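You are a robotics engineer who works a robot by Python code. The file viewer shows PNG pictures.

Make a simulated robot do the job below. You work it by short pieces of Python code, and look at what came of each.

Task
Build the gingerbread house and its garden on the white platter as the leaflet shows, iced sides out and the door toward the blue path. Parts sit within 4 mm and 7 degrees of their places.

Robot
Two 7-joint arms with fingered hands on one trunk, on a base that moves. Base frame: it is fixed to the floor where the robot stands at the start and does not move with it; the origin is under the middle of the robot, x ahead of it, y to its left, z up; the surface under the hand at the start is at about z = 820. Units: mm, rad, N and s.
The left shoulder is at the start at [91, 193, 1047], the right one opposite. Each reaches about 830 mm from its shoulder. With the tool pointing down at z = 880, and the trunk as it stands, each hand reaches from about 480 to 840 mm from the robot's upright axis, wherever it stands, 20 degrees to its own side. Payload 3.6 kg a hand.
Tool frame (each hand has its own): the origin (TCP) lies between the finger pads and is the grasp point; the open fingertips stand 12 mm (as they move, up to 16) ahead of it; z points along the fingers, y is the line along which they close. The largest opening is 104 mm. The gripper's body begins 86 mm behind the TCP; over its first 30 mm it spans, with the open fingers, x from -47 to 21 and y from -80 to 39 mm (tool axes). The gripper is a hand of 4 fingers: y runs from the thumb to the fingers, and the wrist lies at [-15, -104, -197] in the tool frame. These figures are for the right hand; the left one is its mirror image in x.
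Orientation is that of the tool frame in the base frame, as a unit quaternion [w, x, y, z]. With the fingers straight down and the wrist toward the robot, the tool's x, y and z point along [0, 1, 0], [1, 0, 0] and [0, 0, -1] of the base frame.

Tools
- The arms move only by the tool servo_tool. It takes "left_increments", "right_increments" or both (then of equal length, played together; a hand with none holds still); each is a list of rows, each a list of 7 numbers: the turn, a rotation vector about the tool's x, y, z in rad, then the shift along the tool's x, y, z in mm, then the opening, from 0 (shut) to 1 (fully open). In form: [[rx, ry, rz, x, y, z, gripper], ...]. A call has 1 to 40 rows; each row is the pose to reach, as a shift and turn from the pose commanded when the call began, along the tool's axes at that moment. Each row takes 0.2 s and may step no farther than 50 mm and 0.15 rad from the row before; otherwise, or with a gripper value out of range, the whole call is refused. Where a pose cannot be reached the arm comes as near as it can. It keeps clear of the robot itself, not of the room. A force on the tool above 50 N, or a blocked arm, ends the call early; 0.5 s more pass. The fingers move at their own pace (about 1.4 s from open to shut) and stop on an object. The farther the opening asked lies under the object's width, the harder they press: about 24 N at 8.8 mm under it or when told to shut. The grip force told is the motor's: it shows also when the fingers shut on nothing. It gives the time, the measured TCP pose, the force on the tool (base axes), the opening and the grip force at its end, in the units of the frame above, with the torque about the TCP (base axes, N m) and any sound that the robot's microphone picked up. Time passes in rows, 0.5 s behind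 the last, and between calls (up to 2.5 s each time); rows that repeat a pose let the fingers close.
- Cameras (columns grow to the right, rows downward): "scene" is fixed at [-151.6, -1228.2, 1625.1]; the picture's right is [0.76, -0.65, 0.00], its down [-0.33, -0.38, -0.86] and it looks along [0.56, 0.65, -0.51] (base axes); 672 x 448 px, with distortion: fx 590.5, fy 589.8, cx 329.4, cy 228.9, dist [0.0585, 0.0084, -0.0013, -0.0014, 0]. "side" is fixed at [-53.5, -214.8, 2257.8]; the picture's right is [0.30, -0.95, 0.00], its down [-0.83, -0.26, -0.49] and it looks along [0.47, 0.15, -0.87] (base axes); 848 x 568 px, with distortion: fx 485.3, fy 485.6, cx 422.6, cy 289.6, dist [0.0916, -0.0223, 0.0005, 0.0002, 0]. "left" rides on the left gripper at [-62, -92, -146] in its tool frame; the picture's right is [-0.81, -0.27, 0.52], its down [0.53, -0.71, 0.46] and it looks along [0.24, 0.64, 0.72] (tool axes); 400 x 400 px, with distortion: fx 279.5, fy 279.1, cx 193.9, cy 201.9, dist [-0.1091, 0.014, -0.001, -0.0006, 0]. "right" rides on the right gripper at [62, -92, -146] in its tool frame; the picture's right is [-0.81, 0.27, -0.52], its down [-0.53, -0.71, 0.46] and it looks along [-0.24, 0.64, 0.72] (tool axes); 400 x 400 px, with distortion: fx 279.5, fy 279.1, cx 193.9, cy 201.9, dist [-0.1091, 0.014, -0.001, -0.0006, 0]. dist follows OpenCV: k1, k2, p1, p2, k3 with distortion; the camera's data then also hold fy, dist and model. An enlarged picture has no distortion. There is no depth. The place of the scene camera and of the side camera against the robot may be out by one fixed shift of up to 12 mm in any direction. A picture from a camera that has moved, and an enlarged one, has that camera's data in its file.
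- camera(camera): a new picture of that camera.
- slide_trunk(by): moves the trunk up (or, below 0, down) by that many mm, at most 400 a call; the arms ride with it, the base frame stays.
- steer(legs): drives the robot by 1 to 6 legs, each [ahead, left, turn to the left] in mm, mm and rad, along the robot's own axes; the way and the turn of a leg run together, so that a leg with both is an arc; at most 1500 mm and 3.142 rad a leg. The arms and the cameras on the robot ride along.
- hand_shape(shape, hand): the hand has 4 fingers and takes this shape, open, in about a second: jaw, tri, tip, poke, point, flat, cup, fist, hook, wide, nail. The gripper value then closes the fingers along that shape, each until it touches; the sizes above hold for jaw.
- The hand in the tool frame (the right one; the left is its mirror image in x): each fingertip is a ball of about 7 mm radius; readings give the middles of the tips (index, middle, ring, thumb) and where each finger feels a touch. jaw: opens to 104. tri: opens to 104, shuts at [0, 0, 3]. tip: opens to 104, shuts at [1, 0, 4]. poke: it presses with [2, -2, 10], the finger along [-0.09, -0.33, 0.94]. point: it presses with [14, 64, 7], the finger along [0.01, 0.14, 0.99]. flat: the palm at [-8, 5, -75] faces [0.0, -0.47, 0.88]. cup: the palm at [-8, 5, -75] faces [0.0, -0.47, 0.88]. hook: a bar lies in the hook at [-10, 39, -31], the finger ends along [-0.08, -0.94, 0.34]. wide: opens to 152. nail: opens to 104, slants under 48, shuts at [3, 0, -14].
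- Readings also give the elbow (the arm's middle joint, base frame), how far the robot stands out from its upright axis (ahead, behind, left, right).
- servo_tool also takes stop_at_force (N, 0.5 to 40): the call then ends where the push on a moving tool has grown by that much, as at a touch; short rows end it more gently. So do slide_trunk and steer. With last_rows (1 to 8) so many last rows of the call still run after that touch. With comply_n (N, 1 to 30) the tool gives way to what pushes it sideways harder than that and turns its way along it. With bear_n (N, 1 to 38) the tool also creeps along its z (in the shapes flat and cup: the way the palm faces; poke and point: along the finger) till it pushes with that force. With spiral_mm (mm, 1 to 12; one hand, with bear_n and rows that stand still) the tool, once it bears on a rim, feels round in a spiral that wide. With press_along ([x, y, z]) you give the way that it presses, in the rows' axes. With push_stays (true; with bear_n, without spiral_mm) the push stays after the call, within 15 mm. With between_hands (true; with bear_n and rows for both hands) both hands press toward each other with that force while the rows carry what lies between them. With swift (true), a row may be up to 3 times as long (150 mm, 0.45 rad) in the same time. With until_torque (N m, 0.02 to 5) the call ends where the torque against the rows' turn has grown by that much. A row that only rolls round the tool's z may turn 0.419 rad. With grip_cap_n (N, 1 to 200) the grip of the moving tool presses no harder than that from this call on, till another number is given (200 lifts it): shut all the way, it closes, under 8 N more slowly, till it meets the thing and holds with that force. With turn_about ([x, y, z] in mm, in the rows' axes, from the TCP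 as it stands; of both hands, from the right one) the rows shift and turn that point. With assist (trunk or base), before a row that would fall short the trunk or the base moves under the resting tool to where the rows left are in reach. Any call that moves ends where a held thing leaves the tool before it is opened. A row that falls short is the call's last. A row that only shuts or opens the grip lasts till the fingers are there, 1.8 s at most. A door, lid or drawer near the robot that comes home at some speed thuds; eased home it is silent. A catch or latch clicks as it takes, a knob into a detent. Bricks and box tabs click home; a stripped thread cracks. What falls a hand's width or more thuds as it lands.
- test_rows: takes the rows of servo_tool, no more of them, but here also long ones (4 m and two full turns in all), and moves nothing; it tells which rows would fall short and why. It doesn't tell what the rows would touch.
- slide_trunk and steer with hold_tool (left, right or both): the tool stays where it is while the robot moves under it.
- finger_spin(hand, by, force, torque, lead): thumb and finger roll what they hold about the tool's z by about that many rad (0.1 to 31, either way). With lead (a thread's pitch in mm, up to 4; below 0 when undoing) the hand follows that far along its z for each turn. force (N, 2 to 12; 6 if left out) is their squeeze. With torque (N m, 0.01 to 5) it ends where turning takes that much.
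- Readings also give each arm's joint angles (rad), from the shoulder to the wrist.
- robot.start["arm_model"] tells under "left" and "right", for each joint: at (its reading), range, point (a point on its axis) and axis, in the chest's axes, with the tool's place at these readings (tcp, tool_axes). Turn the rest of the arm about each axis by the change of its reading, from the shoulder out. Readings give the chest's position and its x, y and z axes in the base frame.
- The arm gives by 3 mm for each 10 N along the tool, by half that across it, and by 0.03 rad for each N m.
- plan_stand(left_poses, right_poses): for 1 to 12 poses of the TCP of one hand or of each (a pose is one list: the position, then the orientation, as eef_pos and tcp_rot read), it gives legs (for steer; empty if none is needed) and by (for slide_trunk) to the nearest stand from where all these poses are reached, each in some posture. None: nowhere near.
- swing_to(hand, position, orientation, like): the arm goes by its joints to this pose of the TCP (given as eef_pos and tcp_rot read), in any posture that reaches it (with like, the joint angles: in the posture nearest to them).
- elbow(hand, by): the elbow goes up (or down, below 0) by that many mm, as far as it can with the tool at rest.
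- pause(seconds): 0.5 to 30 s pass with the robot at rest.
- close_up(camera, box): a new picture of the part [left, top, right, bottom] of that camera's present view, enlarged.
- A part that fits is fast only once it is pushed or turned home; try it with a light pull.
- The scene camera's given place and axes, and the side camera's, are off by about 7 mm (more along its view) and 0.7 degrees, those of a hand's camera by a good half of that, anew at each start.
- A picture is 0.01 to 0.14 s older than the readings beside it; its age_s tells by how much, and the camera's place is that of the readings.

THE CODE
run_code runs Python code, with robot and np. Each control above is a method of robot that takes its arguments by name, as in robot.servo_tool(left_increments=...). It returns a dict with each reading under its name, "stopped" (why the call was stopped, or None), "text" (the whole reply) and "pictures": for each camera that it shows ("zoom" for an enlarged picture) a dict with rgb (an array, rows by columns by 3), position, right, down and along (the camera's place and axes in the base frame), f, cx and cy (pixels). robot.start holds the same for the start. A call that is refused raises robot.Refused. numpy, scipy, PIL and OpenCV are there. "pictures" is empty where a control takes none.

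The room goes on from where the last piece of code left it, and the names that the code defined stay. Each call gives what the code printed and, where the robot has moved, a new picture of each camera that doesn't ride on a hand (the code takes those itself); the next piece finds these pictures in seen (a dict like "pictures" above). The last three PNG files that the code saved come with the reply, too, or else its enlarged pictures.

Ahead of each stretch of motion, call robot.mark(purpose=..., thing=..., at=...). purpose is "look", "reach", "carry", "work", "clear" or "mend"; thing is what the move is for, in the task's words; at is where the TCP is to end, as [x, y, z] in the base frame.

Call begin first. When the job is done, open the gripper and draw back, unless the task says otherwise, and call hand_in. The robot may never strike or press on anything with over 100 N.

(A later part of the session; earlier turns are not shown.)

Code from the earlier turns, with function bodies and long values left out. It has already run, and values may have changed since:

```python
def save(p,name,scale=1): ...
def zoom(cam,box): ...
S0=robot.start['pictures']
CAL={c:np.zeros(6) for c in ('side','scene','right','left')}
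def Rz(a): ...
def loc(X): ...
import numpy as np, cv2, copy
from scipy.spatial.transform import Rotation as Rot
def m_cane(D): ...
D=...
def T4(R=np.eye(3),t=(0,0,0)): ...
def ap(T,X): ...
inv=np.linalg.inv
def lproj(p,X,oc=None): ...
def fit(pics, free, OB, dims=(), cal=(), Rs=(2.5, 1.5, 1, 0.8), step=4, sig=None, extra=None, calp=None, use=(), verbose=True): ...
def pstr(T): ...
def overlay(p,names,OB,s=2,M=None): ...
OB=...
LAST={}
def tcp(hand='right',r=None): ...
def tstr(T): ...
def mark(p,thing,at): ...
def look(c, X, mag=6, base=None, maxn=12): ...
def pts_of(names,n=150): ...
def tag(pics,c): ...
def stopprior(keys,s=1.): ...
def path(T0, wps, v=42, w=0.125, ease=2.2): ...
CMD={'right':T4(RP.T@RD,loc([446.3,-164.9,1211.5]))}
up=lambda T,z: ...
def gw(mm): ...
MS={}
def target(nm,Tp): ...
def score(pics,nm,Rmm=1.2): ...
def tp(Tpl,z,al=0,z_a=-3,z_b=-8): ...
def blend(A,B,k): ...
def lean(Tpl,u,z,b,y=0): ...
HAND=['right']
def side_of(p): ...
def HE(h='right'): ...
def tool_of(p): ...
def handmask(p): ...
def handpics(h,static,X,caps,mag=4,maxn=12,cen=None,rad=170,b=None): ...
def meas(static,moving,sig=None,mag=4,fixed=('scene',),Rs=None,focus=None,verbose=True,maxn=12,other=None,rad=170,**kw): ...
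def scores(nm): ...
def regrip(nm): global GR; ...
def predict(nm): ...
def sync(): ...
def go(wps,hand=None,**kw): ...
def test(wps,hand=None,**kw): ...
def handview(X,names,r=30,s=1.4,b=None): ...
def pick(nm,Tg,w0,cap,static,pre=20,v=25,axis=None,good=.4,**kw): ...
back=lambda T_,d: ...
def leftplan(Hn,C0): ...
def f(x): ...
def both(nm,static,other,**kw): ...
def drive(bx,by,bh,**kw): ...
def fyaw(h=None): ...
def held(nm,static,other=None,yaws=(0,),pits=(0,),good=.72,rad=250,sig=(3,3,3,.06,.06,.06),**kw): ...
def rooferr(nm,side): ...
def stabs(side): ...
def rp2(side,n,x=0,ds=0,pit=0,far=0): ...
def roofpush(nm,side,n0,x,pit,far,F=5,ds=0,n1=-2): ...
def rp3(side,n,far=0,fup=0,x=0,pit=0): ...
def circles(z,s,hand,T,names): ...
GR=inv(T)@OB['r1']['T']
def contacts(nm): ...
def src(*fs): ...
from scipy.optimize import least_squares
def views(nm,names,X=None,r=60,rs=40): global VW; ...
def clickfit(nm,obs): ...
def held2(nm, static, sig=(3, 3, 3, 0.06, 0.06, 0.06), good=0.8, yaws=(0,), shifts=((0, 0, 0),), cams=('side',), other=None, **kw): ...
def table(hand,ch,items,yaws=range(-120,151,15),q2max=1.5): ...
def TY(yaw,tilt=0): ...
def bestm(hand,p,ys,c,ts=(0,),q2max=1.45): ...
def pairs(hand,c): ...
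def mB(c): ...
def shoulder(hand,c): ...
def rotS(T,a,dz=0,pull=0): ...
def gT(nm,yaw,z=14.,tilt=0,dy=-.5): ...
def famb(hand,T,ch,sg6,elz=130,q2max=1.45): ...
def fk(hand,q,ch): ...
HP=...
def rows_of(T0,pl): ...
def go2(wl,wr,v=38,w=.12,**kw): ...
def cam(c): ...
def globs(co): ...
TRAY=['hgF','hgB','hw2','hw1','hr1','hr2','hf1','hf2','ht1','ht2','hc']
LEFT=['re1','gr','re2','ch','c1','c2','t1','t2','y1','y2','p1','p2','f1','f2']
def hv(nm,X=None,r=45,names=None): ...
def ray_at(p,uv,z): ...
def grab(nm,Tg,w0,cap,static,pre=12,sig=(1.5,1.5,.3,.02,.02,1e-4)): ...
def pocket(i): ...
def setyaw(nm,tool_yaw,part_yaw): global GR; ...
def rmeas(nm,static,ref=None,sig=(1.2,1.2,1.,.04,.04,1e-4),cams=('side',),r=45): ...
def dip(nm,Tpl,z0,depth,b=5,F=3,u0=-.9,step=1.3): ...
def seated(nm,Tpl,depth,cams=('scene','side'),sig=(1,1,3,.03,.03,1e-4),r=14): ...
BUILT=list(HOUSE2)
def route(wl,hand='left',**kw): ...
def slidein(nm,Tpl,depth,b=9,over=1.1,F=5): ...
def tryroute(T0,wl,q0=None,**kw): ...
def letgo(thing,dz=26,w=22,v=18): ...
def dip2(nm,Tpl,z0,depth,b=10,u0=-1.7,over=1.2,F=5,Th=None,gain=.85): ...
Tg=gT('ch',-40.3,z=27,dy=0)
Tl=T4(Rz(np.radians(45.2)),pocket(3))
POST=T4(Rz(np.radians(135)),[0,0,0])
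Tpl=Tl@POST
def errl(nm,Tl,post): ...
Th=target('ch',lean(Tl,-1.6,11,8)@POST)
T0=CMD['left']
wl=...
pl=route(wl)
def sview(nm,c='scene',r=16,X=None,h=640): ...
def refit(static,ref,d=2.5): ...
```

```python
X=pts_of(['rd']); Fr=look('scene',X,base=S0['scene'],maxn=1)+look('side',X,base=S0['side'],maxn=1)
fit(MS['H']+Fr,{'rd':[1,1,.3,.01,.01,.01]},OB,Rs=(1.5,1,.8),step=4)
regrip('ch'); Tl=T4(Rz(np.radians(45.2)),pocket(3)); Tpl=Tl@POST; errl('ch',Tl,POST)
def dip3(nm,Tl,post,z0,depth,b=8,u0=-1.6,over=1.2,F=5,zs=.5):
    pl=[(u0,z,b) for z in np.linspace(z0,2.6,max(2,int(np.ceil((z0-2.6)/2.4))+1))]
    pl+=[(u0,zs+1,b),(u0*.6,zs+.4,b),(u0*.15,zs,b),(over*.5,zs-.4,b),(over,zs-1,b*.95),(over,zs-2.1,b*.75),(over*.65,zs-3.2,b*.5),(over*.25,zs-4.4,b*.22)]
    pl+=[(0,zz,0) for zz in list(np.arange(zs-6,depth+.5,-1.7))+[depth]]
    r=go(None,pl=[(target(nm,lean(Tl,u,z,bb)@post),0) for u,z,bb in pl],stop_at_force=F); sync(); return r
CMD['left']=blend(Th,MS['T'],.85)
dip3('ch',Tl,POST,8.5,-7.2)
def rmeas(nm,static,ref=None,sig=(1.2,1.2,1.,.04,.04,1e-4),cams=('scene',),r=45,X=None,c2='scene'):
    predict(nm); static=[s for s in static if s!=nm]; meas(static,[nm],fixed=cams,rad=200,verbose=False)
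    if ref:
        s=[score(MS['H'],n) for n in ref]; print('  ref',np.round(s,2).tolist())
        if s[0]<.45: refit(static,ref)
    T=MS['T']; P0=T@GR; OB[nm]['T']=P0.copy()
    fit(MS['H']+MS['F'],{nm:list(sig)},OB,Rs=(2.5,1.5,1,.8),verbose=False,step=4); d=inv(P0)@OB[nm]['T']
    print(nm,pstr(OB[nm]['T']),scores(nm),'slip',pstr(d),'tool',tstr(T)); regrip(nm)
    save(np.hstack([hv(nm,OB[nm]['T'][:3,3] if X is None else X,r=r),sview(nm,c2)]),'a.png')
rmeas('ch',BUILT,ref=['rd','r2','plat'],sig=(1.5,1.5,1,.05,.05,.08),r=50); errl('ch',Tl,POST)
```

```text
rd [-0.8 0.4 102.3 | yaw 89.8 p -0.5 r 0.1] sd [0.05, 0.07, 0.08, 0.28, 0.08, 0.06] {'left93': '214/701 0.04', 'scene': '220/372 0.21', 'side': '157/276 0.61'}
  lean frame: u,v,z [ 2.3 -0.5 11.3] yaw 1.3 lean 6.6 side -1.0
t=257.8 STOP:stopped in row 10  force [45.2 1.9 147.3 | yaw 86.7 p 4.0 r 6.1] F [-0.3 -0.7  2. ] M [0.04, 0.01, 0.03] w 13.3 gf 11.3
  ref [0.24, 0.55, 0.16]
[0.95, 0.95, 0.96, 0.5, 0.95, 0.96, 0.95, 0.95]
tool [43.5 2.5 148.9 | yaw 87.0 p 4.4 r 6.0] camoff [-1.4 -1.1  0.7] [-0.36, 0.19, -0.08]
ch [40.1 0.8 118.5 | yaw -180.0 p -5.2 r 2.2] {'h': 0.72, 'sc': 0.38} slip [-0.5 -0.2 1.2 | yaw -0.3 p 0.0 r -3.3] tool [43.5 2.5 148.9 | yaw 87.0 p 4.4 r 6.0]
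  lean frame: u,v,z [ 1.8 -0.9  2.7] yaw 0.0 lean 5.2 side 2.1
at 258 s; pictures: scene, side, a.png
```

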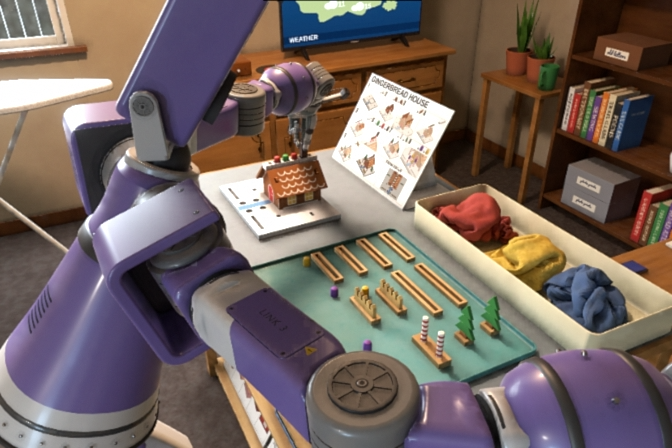

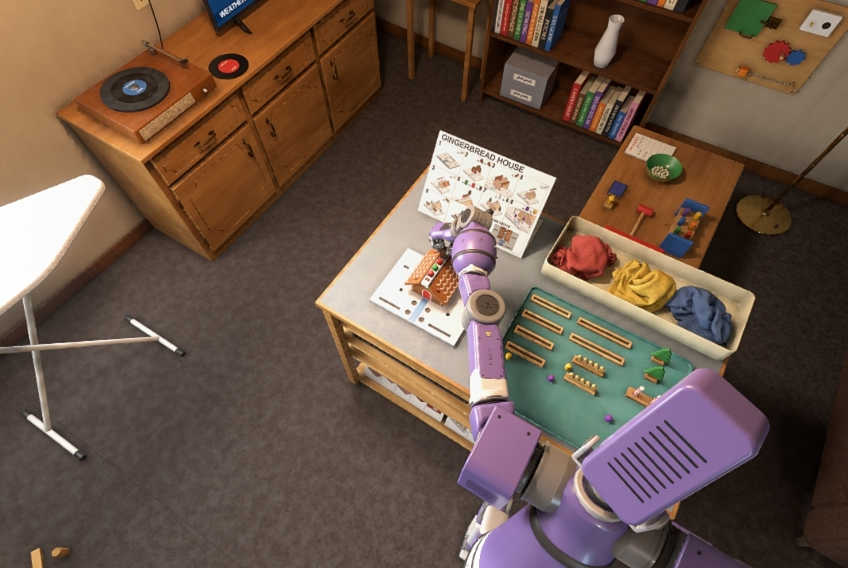

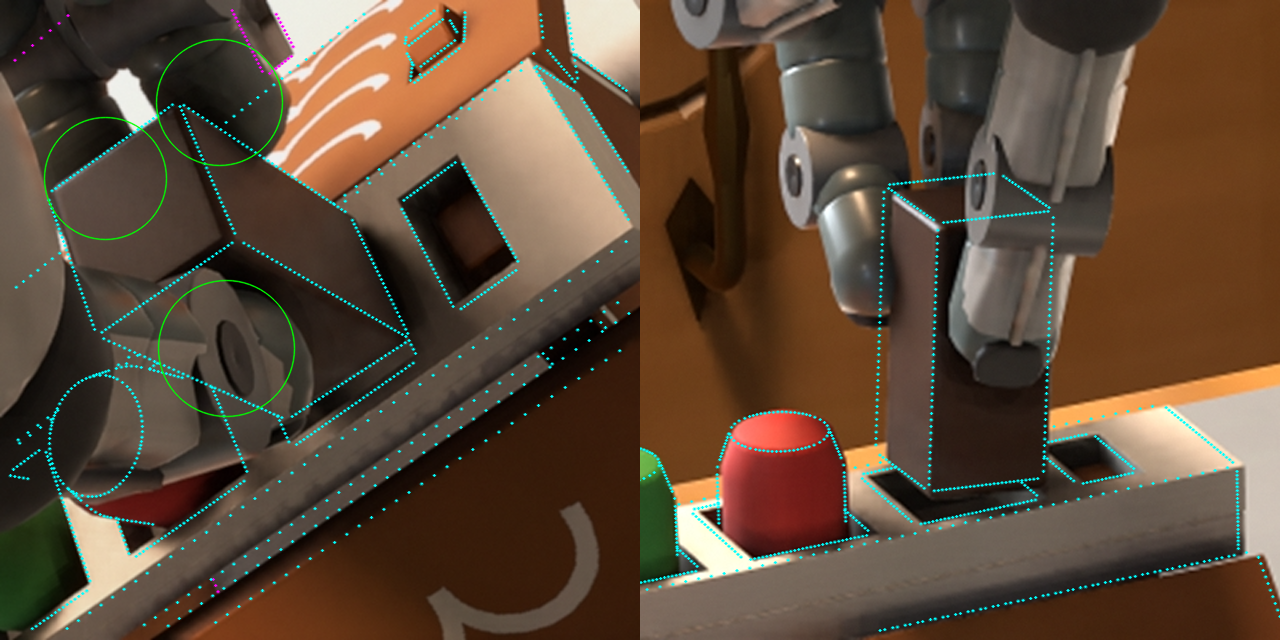

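```python
Tl=T4(Rz(np.radians(225)),pocket(3)); POST=T4(Rz(np.radians(-45)),[0,0,0]); errl('ch',Tl,POST)
pl=[(target('ch',lean(Tl,u,z,b)@POST),0) for u,z,b in((-1.8,4.2,-4),(-1.8,4.8,-1.5),(-1.8,5,2),(-1.7,4.8,5.5),(-1.6,4.5,7.5))]
go(None,pl=pl); Th=pl[-1][0]; print(np.round(LAST['left_joint angles'],2))
rmeas('ch',BUILT,ref=['rd','r2','plat'],sig=(1.5,1.5,1,.05,.05,.08),r=50,cams=('scene','side')); errl('ch',Tl,POST)
```

```text
lean frame: u,v,z [-1.8  0.9  2.7] yaw 0.2 lean -5.2 side -2.1
t=259.0  [37.5 -1.1 147.3 | yaw 86.1 p -3.7 r -4.0] F [-0.2 -0.   0.5] M [0.02, 0.01, -0.01] w 13.2 gf 11.5
[ 2.   1.  -1.7  1.   0.9 -1.4  1.6]
  ref [0.53, 0.68, 0.27]
ch [39.6 1.6 117.0 | yaw 179.1 p 4.0 r -5.4] {'h': 0.73, 'sc': 0.49, 'si': 0.11} slip [0.5 -0.1 -0.6 | yaw 0.1 p -1.0 r 0.7] tool [37.9 -1.2 148.0 | yaw 85.8 p -4.4 r -3.8]
  lean frame: u,v,z [-2.  -0.   1.2] yaw -0.8 lean 6.6 side -1.0
at 259 s; pictures: scene, side, a.png
```

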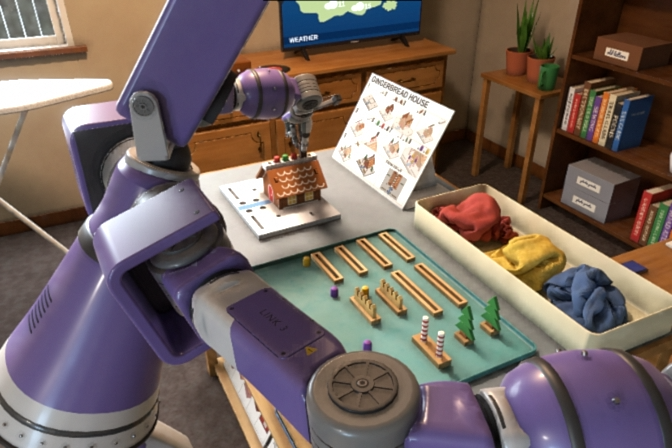

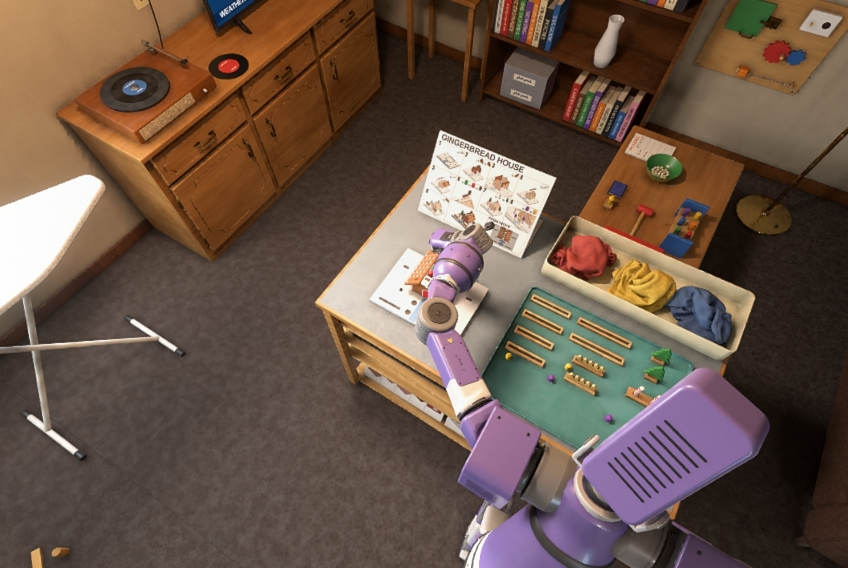

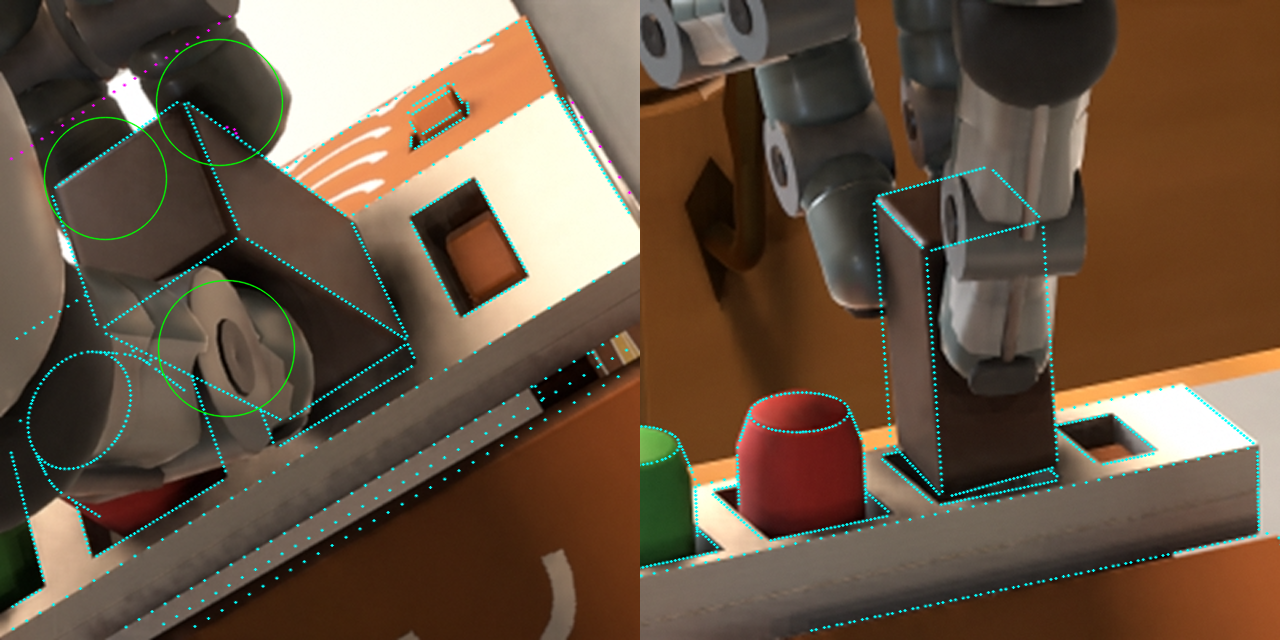

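```python
def slide3(nm,Tl,post,depth,b=8,over=1.2,F=6,zs=.4):
    e=(inv(Tl)@OB[nm]['T'])[:3,3]; us=np.linspace(e[0],over,5)[1:]
    pl=[(u,zs+dz,b) for u,dz in zip(us,(.3,0,-.4,-1))]+[(over,zs-2.1,b*.75),(over*.65,zs-3.2,b*.5),(over*.25,zs-4.4,b*.22)]
    pl+=[(0,zz,0) for zz in list(np.arange(zs-6,depth+.5,-1.7))+[depth]]
    r=go(None,pl=[(target(nm,lean(Tl,u,z,bb)@post),0) for u,z,bb in pl],stop_at_force=F); sync(); return r
slide3('ch',Tl,POST,-7.3,b=7.5)
rmeas('ch',BUILT,ref=['rd','r2','plat'],sig=(1.5,1.5,1,.05,.05,.08),r=50,cams=('scene','side')); errl('ch',Tl,POST)
```

```text
t=261.2  [39.5 0.3 140.6 | yaw 86.6 p 1.7 r -0.3] F [-0.7 -0.3  2. ] M [0.03, 0.04, 0.03] w 12.9 gf 10.5
  ref [0.26, 0.49, 0.58]
[1.33, 1.33, 0.89, 0.87, 1.32, 1.33, 1.35, 1.52]
tool [38.8 1.1 140.5 | yaw 86.5 p 1.6 r -0.3] camoff [-0.6  0.3  0.8] [0.04, -0.1, 0.04]
ch [38.8 0.8 109.2 | yaw -178.0 p -0.3 r 0.5] {'h': 0.76, 'sc': 0.6, 'si': 0.12} slip [-0.3 0.0 -0.1 | yaw 1.9 p -0.5 r 0.1] tool [38.8 1.1 140.5 | yaw 86.5 p 1.6 r -0.3]
  lean frame: u,v,z [-0.9 -0.  -6.6] yaw 2.0 lean -0.6 side 0.1
at 261 s; pictures: scene, side, a.png
```

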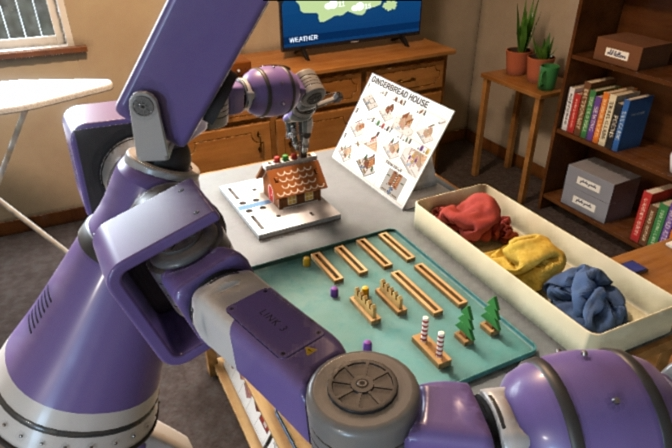

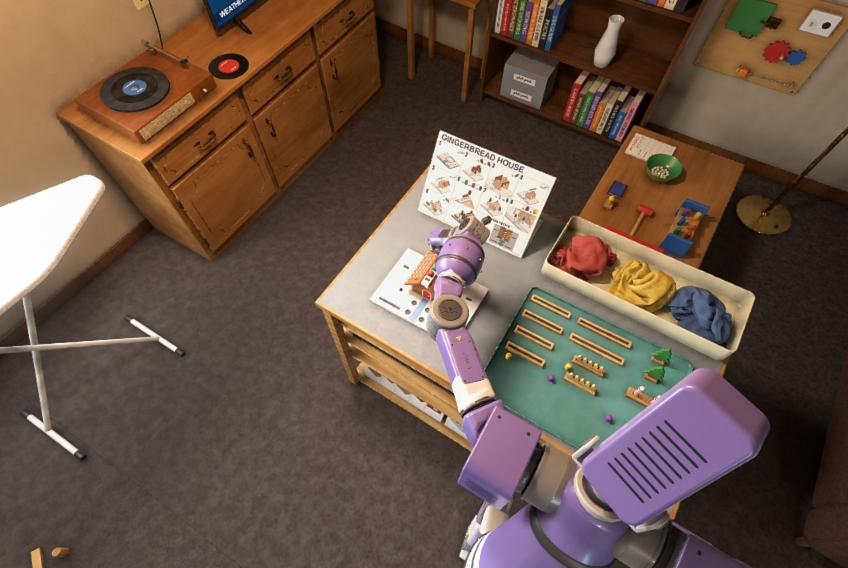

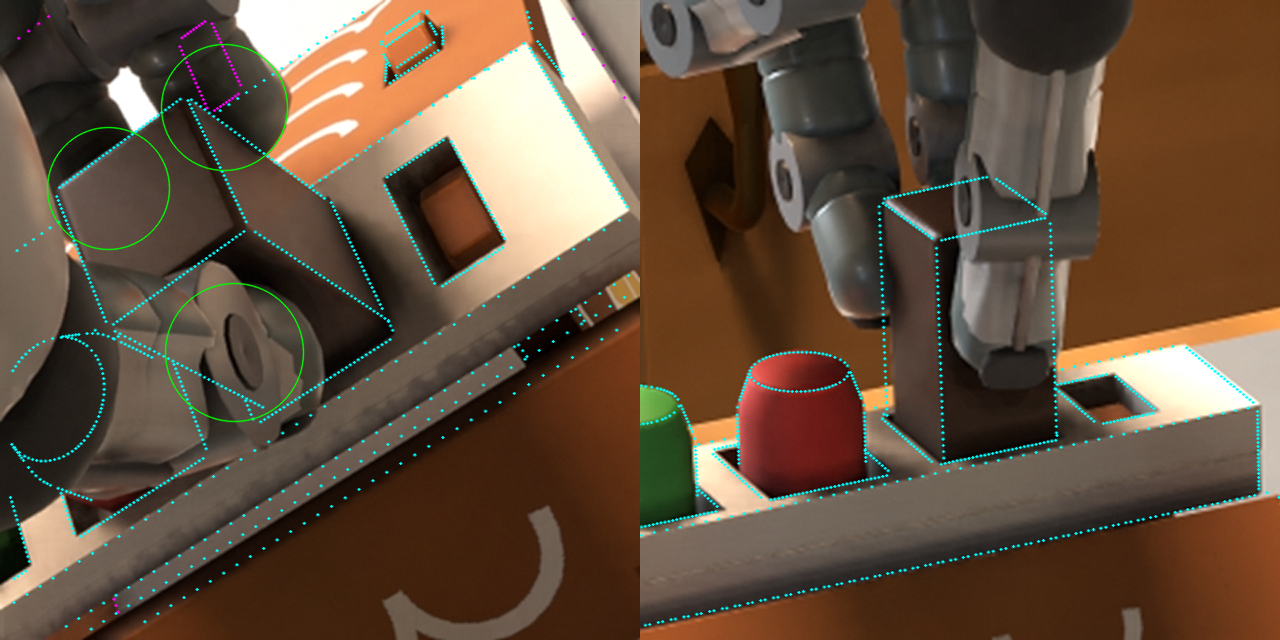

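```python
TplC=Tl@POST
letgo('chimney',dz=30,w=25); LEFT.remove('ch')
T0=CMD['left']=tcp('left'); Tg=gT('c1',-15,z=62,dy=-1.8)
wl=[(T4(blend(T0,Tg,.3)[:3,:3],[30,-170,175]),gw(18)),(T4(blend(T0,Tg,.8)[:3,:3],[-10,-540,130]),gw(18)),(up(Tg,48),gw(18)),(up(Tg,26),gw(18))]
pl=route(wl); mark('reach','candy cane',Tg[:3,3]); go(None,pl=pl); print(np.round(LAST['left_joint angles'],2),loc(LAST['left_elbow']).round())
seated('ch',TplC,-7,sig=(1,1,1.5,.03,.03,.05),r=16); BUILT.append('ch')
T=meas(TRAY+LEFT,[],fixed=(),focus=OB['c1']['T'][:3,3],rad=260); save(np.hstack([overlay(MS['b'],MS['names'],OB,1.6),hv('c1',ap(OB['c1']['T'],[0,0,50]),r=60)]),'a.png'); print(tstr(Tg))
```

```text
t=263.3  [37.7 -0.8 169.5 | yaw 86.6 p 1.6 r -0.2] F [-0.3  0.9  0.2] M [-0.01, -0.02, -0.02] w 25.2 gf 0.1
19 rows, margin 0.48 q2 0.20..1.13 lowest elbow [-154. -373.  367.] [ 2.   0.2 -1.9  1.7  0.8 -1.1  1.6] every row is in reach
t=267.6  [-20.8 -686.8 75.7 | yaw -15.0 p -0.1 r 0.1] F [0.6 0.1 0.7] M [-0.04, 0.03, 0.03] w 17.0 gf 0.2
[ 1.9  0.2 -1.8  1.7  0.8 -1.2  1.5] [-156. -367.  340.]
ch [38.3 0.3 109.8 | yaw 178.7 p -1.3 r 0.9] sd [0.67, 0.36, 1.09, 0.78, 1.15, 0.9] {'side': '120/120 0.13'}
  off [-0.1 -0.1 -6. ] tilt -1.3 0.9
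tool [-20.3 -687.1 76.1 | yaw -15.0 p -0.1 r 0.0] camoff [-1.5  0.1  0.5] [-0.11, 0.02, 0.02]
[-23.6 -686.5 51.2 | yaw -15.0 p 0.0 r 0.0]
at 268 s; pictures: scene, side, s.png, a.png
```

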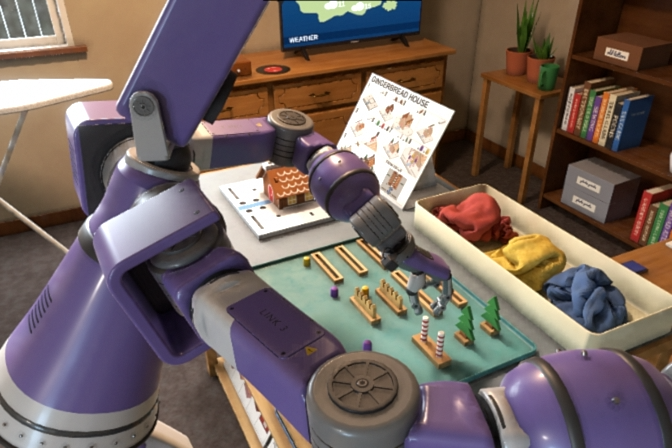

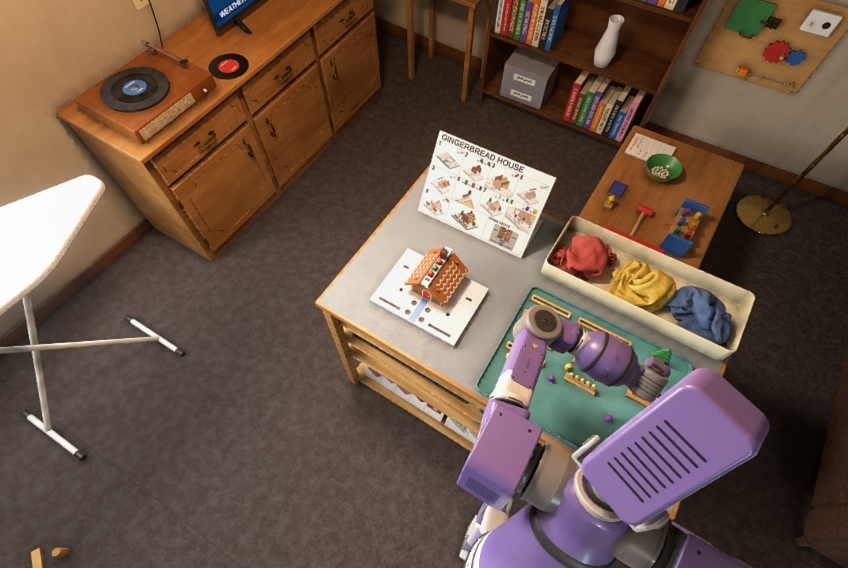

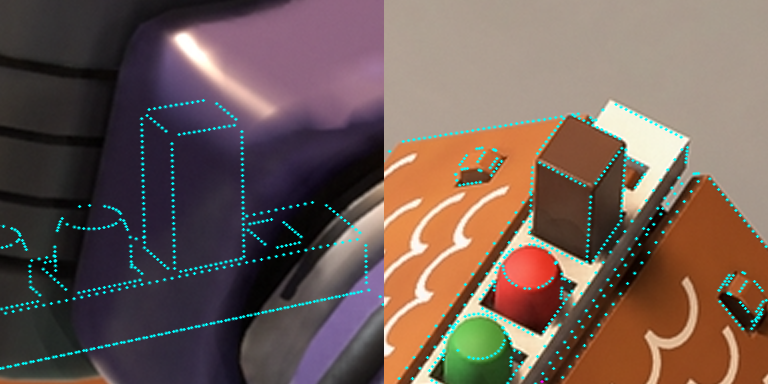

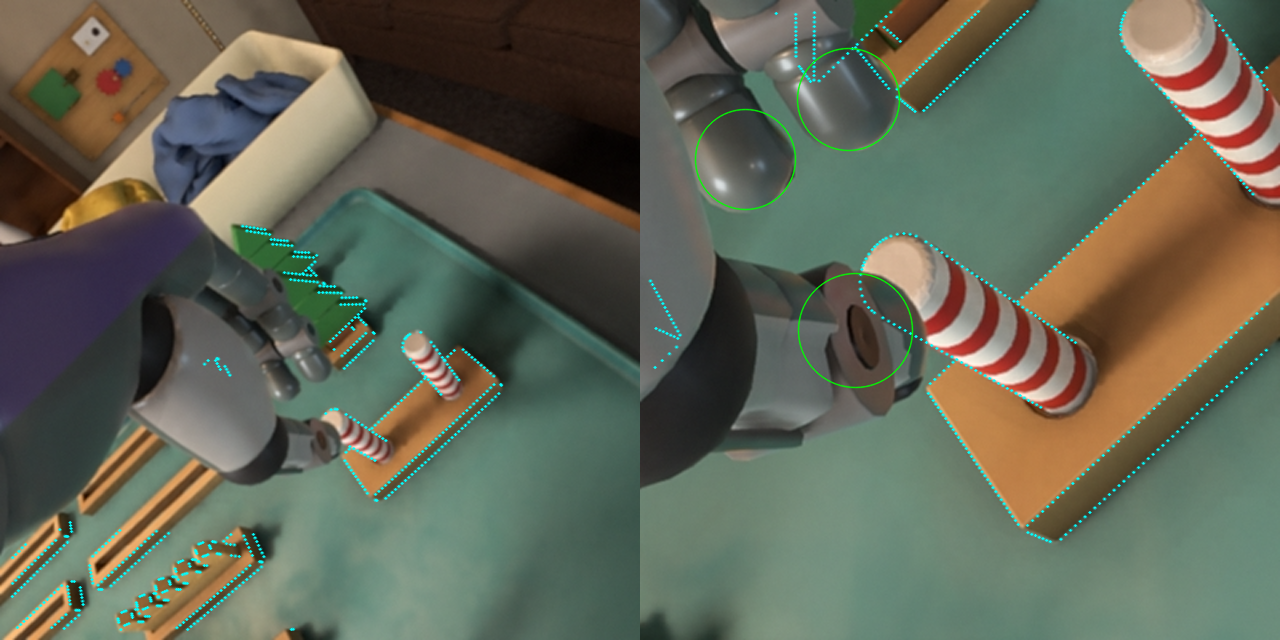

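```python
CMD['left']=blend(up(Tg,26),MS['T'],.85); Tg=gT('c1',-15,z=61,dy=-1.8)
grab('c1',Tg,18,9,TRAY+LEFT,pre=14,sig=(.5,.5,.3,.04,.04,1e-4))
save(np.hstack([hv('c1',ap(OB['c1']['T'],[0,0,45]),r=50),sview('c1',r=22)]),'a.png')
```

```text
t=270.0  [-23.4 -684.9 52.1 | yaw -15.0 p -0.2 r 0.0] F [1.1 0.2 0.8] M [-0.0, 0.01, -0.04] w 1.6 gf 6.5
  tips [[-9.5, 8.9, 5.1], [7.9, 8.4, 4.9], [25.3, -7.5, -59.3], [-0.7, -10.0, 2.7]] [[-5.8, 5.0, 5.1], [3.8, 5.0, 4.2], None, [0.6, -3.8, 3.0]]
c1 [-22.2 -686.0 -14.5 | yaw -0.0 p -0.1 r -0.4] {'h': 0.39} moved [-0.3  1.  -0. ] tool [-24.4 -685.2 52.2 | yaw -14.9 p -0.2 r -0.1] in tool [-0.2 2.2 66.7 | yaw 75.1 p -0.1 r 179.7]
  touch in part [[1.2, -6.5, 61.5], [3.7, 2.8, 62.5], [-5.7, 1.9, 63.7]]
  tips in part [[4.0, -11.1, 61.5], [8.0, 5.9, 61.8], [-12.0, 2.3, 64.0]]
at 270 s; pictures: scene, side, a.png
```

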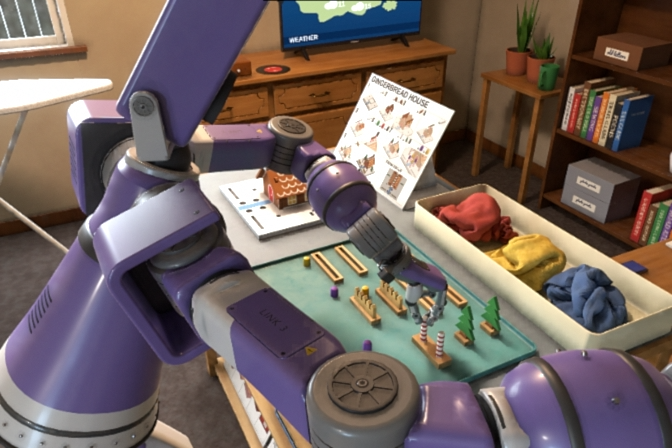

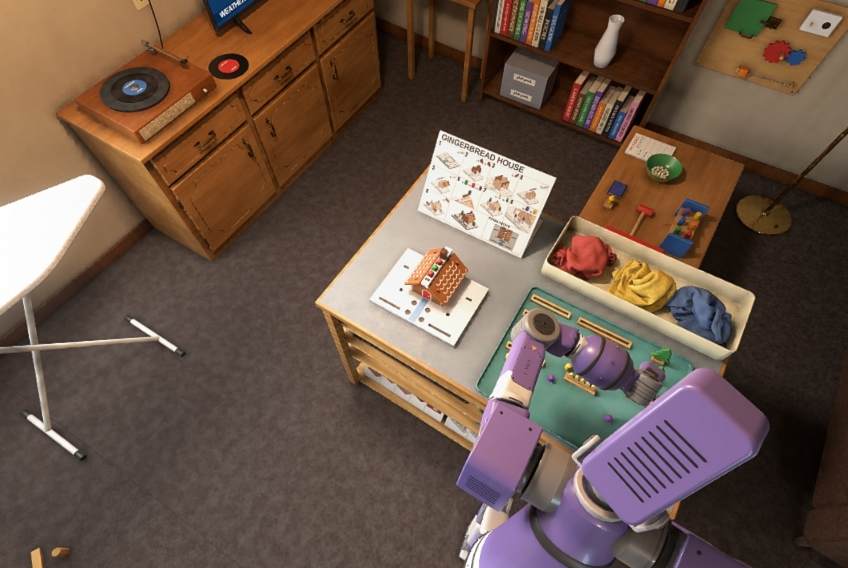

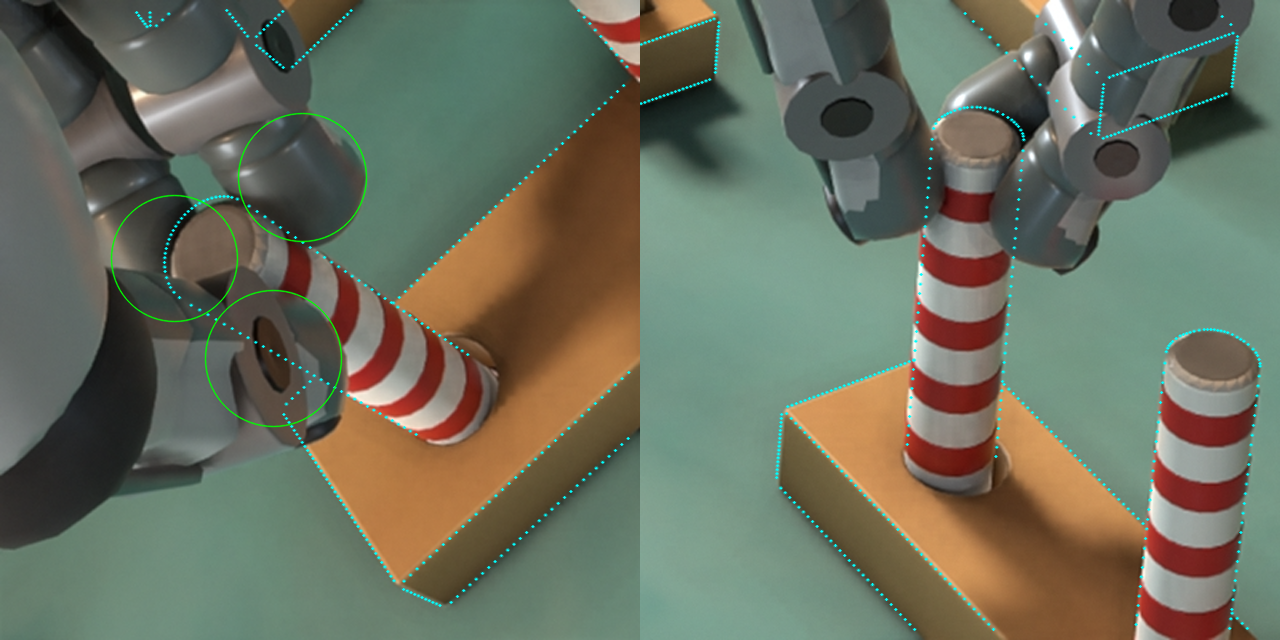

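```python
print({k:D[k] for k in('p_cx','p_cy')})
Tl=T4(Rz(np.radians(160)),[D['p_cx'],D['p_cy'],0]); setyaw('c1',45,160); I4=np.eye(4)
Th=target('c1',lean(Tl,-1.2,11,8)); T0=CMD['left']; print(tstr(Th))
wl=[(up(T0,22),0),(up(T0,50),0),(T4(blend(T0,Th,.35)[:3,:3],[-60,-450,130]),0),(T4(blend(T0,Th,.8)[:3,:3],[-140,-110,128]),0),(T4(Th[:3,:3],[-130,55,112]),0),(up(Th,14),0),(Th,0)]
pl=route(wl); 
X=np.array([ap(T,np.r_[HP,[GR[:3,3]]]) for T,g in pl]); m=(abs(X[:,:,1])<95)&(X[:,:,2]<150); print('max x by the house',[round(X[i][m[i],0].max()) for i in range(len(pl)) if m[i].any()])
mark('carry','candy cane',target('c1',tp(Tl,-8))[:3,3]); go([(up(T0,20),0)],v=9,show=False); go(None,pl=path(CMD['left'],wl[1:])); print(np.round(LAST['left_joint angles'],2),loc(LAST['left_elbow']).round())
rmeas('c1',BUILT,ref=['plat','gF','r2'],sig=(3,3,1,.07,.07,1e-4),cams=('scene','side'),r=50,X=OB['c1']['T'][:3,3]); errl('c1',Tl,I4)
```

```text
{'p_cx': -80.01291856149408, 'p_cy': 90.04886091930348}
[-89.0 91.1 76.9 | yaw 45.2 p -3.4 r -6.9]
23 rows, margin 0.11 q2 0.23..1.97 lowest elbow [-158. -365.  332.] [ 0.3  1.5 -0.1  1.2  1.3 -0.6  0.6] every row is in reach
max x by the house [-117, -116, -114, -110, -90, -79, -79]
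t=276.2  [-88.7 88.9 77.6 | yaw 45.1 p -3.3 r -6.7] F [ 0.  -1.  -0.3] M [-0.0, -0.04, 0.02] w 0.5 gf 9.4
[ 1.9  1.6 -1.8  1.2  1.4 -0.5  0.6] [-434.  -98.  363.]
  ref [0.74, 0.3, 0.52]
c1 [-80.3 88.6 11.6 | yaw 159.8 p 5.5 r -0.2] {'h': 0.85, 'sc': 0.58, 'si': 0.0} slip [2.4 0.5 0.1 | yaw -0.0 p -2.6 r -0.3] tool [-88.1 89.9 77.8 | yaw 45.1 p -3.3 r -7.1]
  lean frame: u,v,z [-0.3  1.4 11.6] yaw -0.2 lean 5.5 side -0.2
at 276 s; pictures: scene, side, a.png
```

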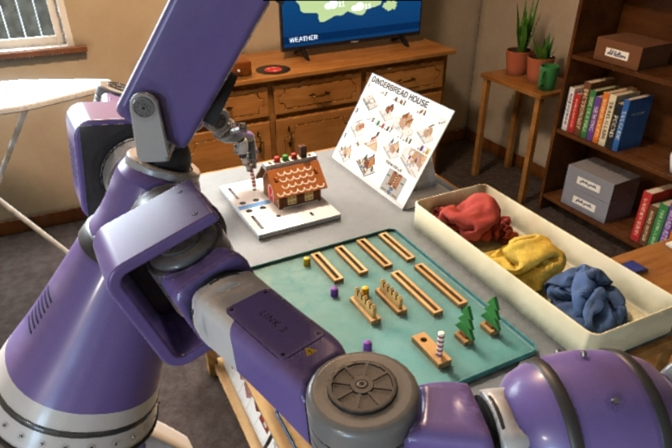

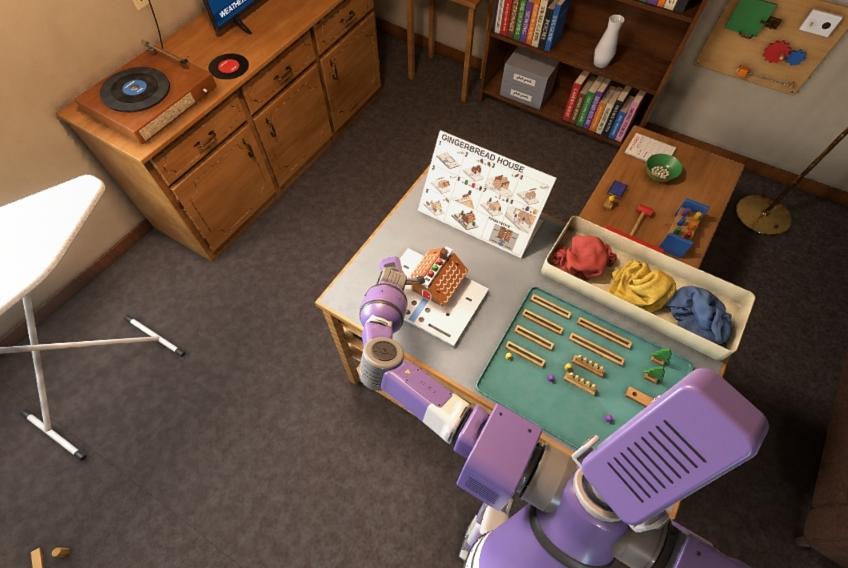

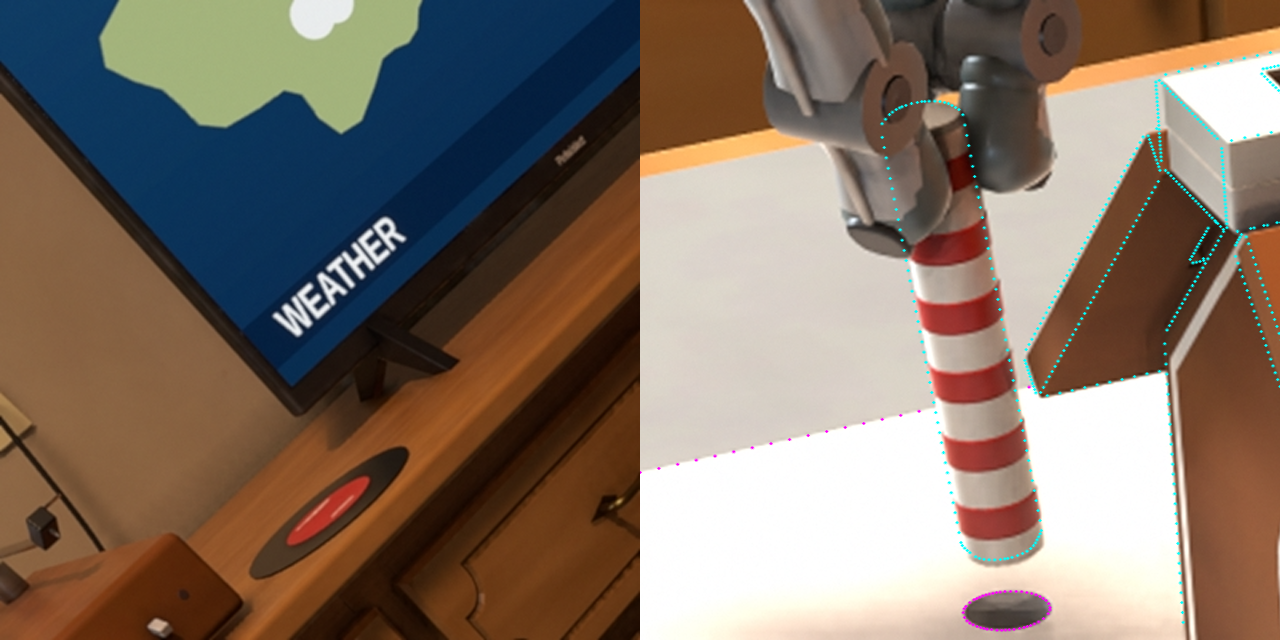

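```python
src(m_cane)
save(np.hstack([hv('c1',ap(OB['c1']['T'],[0,0,8]),r=34),sview('c1',X=ap(OB['c1']['T'],[0,0,0]),r=10)]),'a.png')
```

```text
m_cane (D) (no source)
at 276 s; pictures: a.png
```

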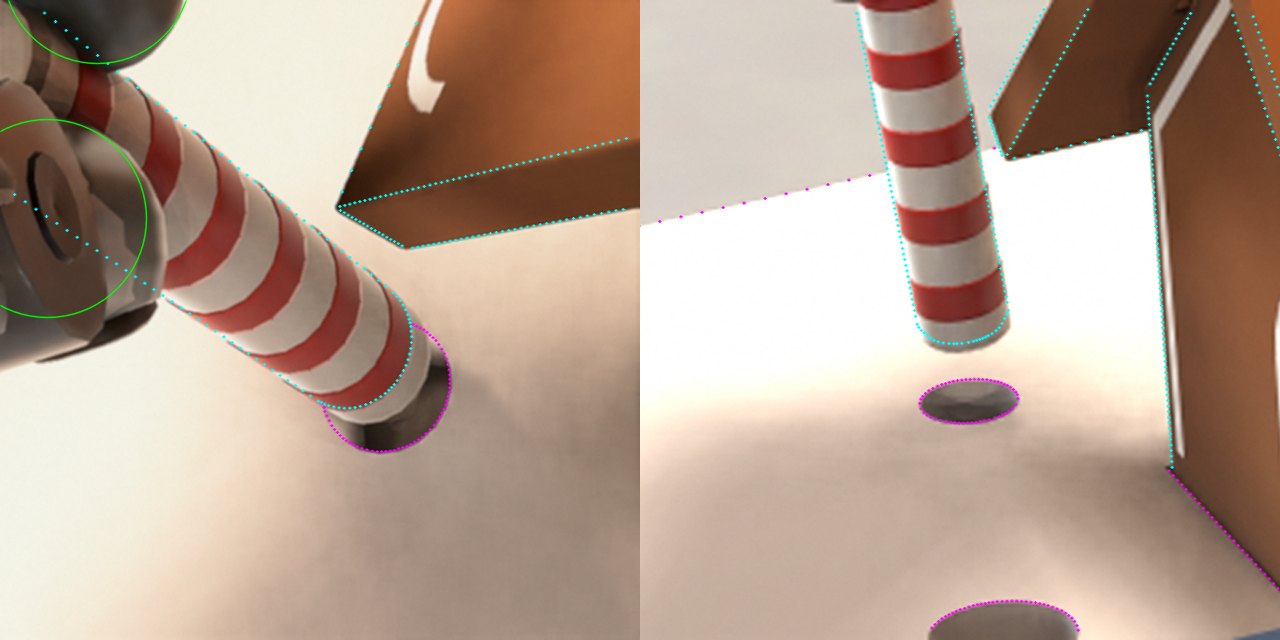

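```python
def zoomat(b,c,X,r):
    u=lproj(b,X)[0]; z=zoom(c,[int(u[0]-r),int(u[1]-r),int(u[0]+r),int(u[1]+r)] if c in('left','right') else [int(u[0]-r*1.5),int(u[1]-r),int(u[0]+r*1.5),int(u[1]+r)]); z['cam']=b['cam']; return z
def nudge(nm,dh,ds,zh,zs,top=62):
    P=OB[nm]['T'].copy(); X0=P[:3,3]; sh=640/zh['rgb'].shape[0]; ss=640/zs['rgb'].shape[0]
    f=lambda d:np.r_[(lproj(zh,X0+d)-lproj(zh,X0))[0]*sh-dh,(lproj(zs,X0+d)-lproj(zs,X0))[0]*ss-ds]
    d=least_squares(f,np.zeros(3)).x; a=ap(P,[0,0,top])-(X0+d); a/=np.linalg.norm(a); c=np.cross(P[:3,2],a); OB[nm]['T']=T4(Rot.from_rotvec(c).as_matrix()@P[:3,:3],X0+d); print('nudge',d.round(1),f(d).round(1))
X=OB['c1']['T'][:3,3].copy(); zh=zoomat(MS['b'],'left',ap(OB['c1']['T'],[0,0,8]),34); zs=zoomat(S0['scene'],'scene',X,10)
nudge('c1',(19,14),(2,8),zh,zs)
fit(MS['H']+MS['F'],{'c1':[1,1,1,.03,.03,1e-4]},OB,Rs=(.7,.5),step=3); print(scores('c1')); errl('c1',Tl,I4)
save(np.hstack([hv('c1',ap(OB['c1']['T'],[0,0,8]),r=34),sview('c1',X=X,r=10)]),'a.png')
```

```text
nudge [-0.6 -2.2 -0. ] [ 0.  -0.  -0.1  0. ]
c1 [-81.1 86.4 11.3 | yaw 159.9 p 5.2 r 2.0] sd [0.13, 0.27, 0.36, 0.29, 0.2, 0.01] {'left99': '157/175 0.11', 'scene': '72/73 0.13'}
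{'h': 0.73, 'sc': 0.68, 'si': 0.03}
  lean frame: u,v,z [-0.2  3.8 11.3] yaw -0.1 lean 5.2 side 2.0
at 276 s; pictures: a.png
```

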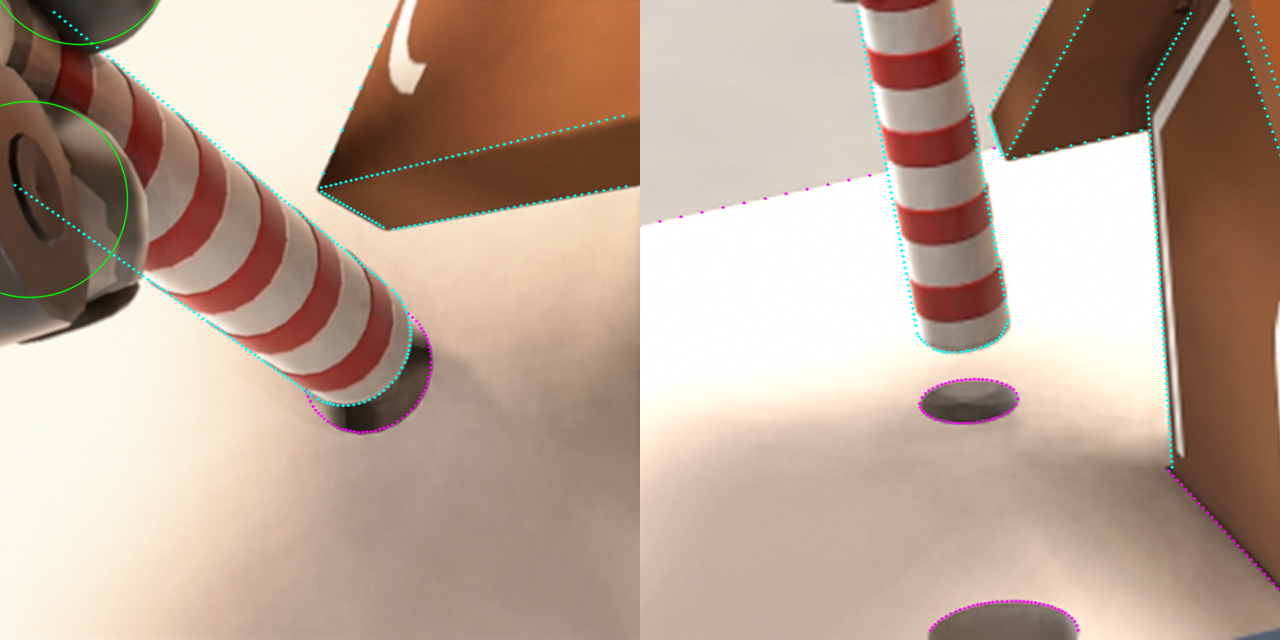

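```python
regrip('c1'); CMD['left']=blend(Th,MS['T'],.85)
pl=[(target('c1',lean(Tl,-1,z,b)),0) for z,b in((9,7),(6,9),(3.8,10),(3.2,10))]; go(None,pl=pl); Th=pl[-1][0]
def cmeas(nm,Tl,ref=('plat',),sig=(1,1,.7,.025,.025,1e-4),cams=('scene',),Rs=(1.2,.8,.5),c2='scene'):
    predict(nm); static=[s for s in BUILT if s!=nm]; meas(static,[nm],fixed=cams,rad=200,verbose=False)
    s=[score(MS['H'],n) for n in ref]; print('  ref',np.round(s,2).tolist())
    if s[0]<.45: refit(static,ref)
    T=MS['T']; P0=T@GR; OB[nm]['T']=P0.copy(); fit(MS['H']+MS['F'],{nm:list(sig)},OB,Rs=Rs,verbose=False,step=3); d=inv(P0)@OB[nm]['T']
    print(nm,scores(nm),'slip',pstr(d),'tool',tstr(T)); regrip(nm); X=Tl[:3,3]+[0,0,5]
    save(np.hstack([hv(nm,X,r=34),sview(nm,c2,X=X,r=10)]),'a.png'); return errl(nm,Tl,I4)
cmeas('c1',Tl)
```

```text
t=277.2  [-93.0 93.6 68.3 | yaw 45.8 p -6.7 r -10.2] F [0.8 0.3 0.3] M [-0.02, -0.0, -0.02] w 0.5 gf 9.1
  ref [0.61]
c1 {'h': 0.71, 'sc': 0.55} slip [-0.3 0.1 -0.1 | yaw 0.0 p 0.5 r 0.2] tool [-92.9 94.2 69.1 | yaw 45.8 p -6.8 r -10.4]
  lean frame: u,v,z [ 0.4 -0.7  3.5] yaw 0.1 lean 10.1 side 0.4
at 277 s; pictures: scene, side, a.png
```

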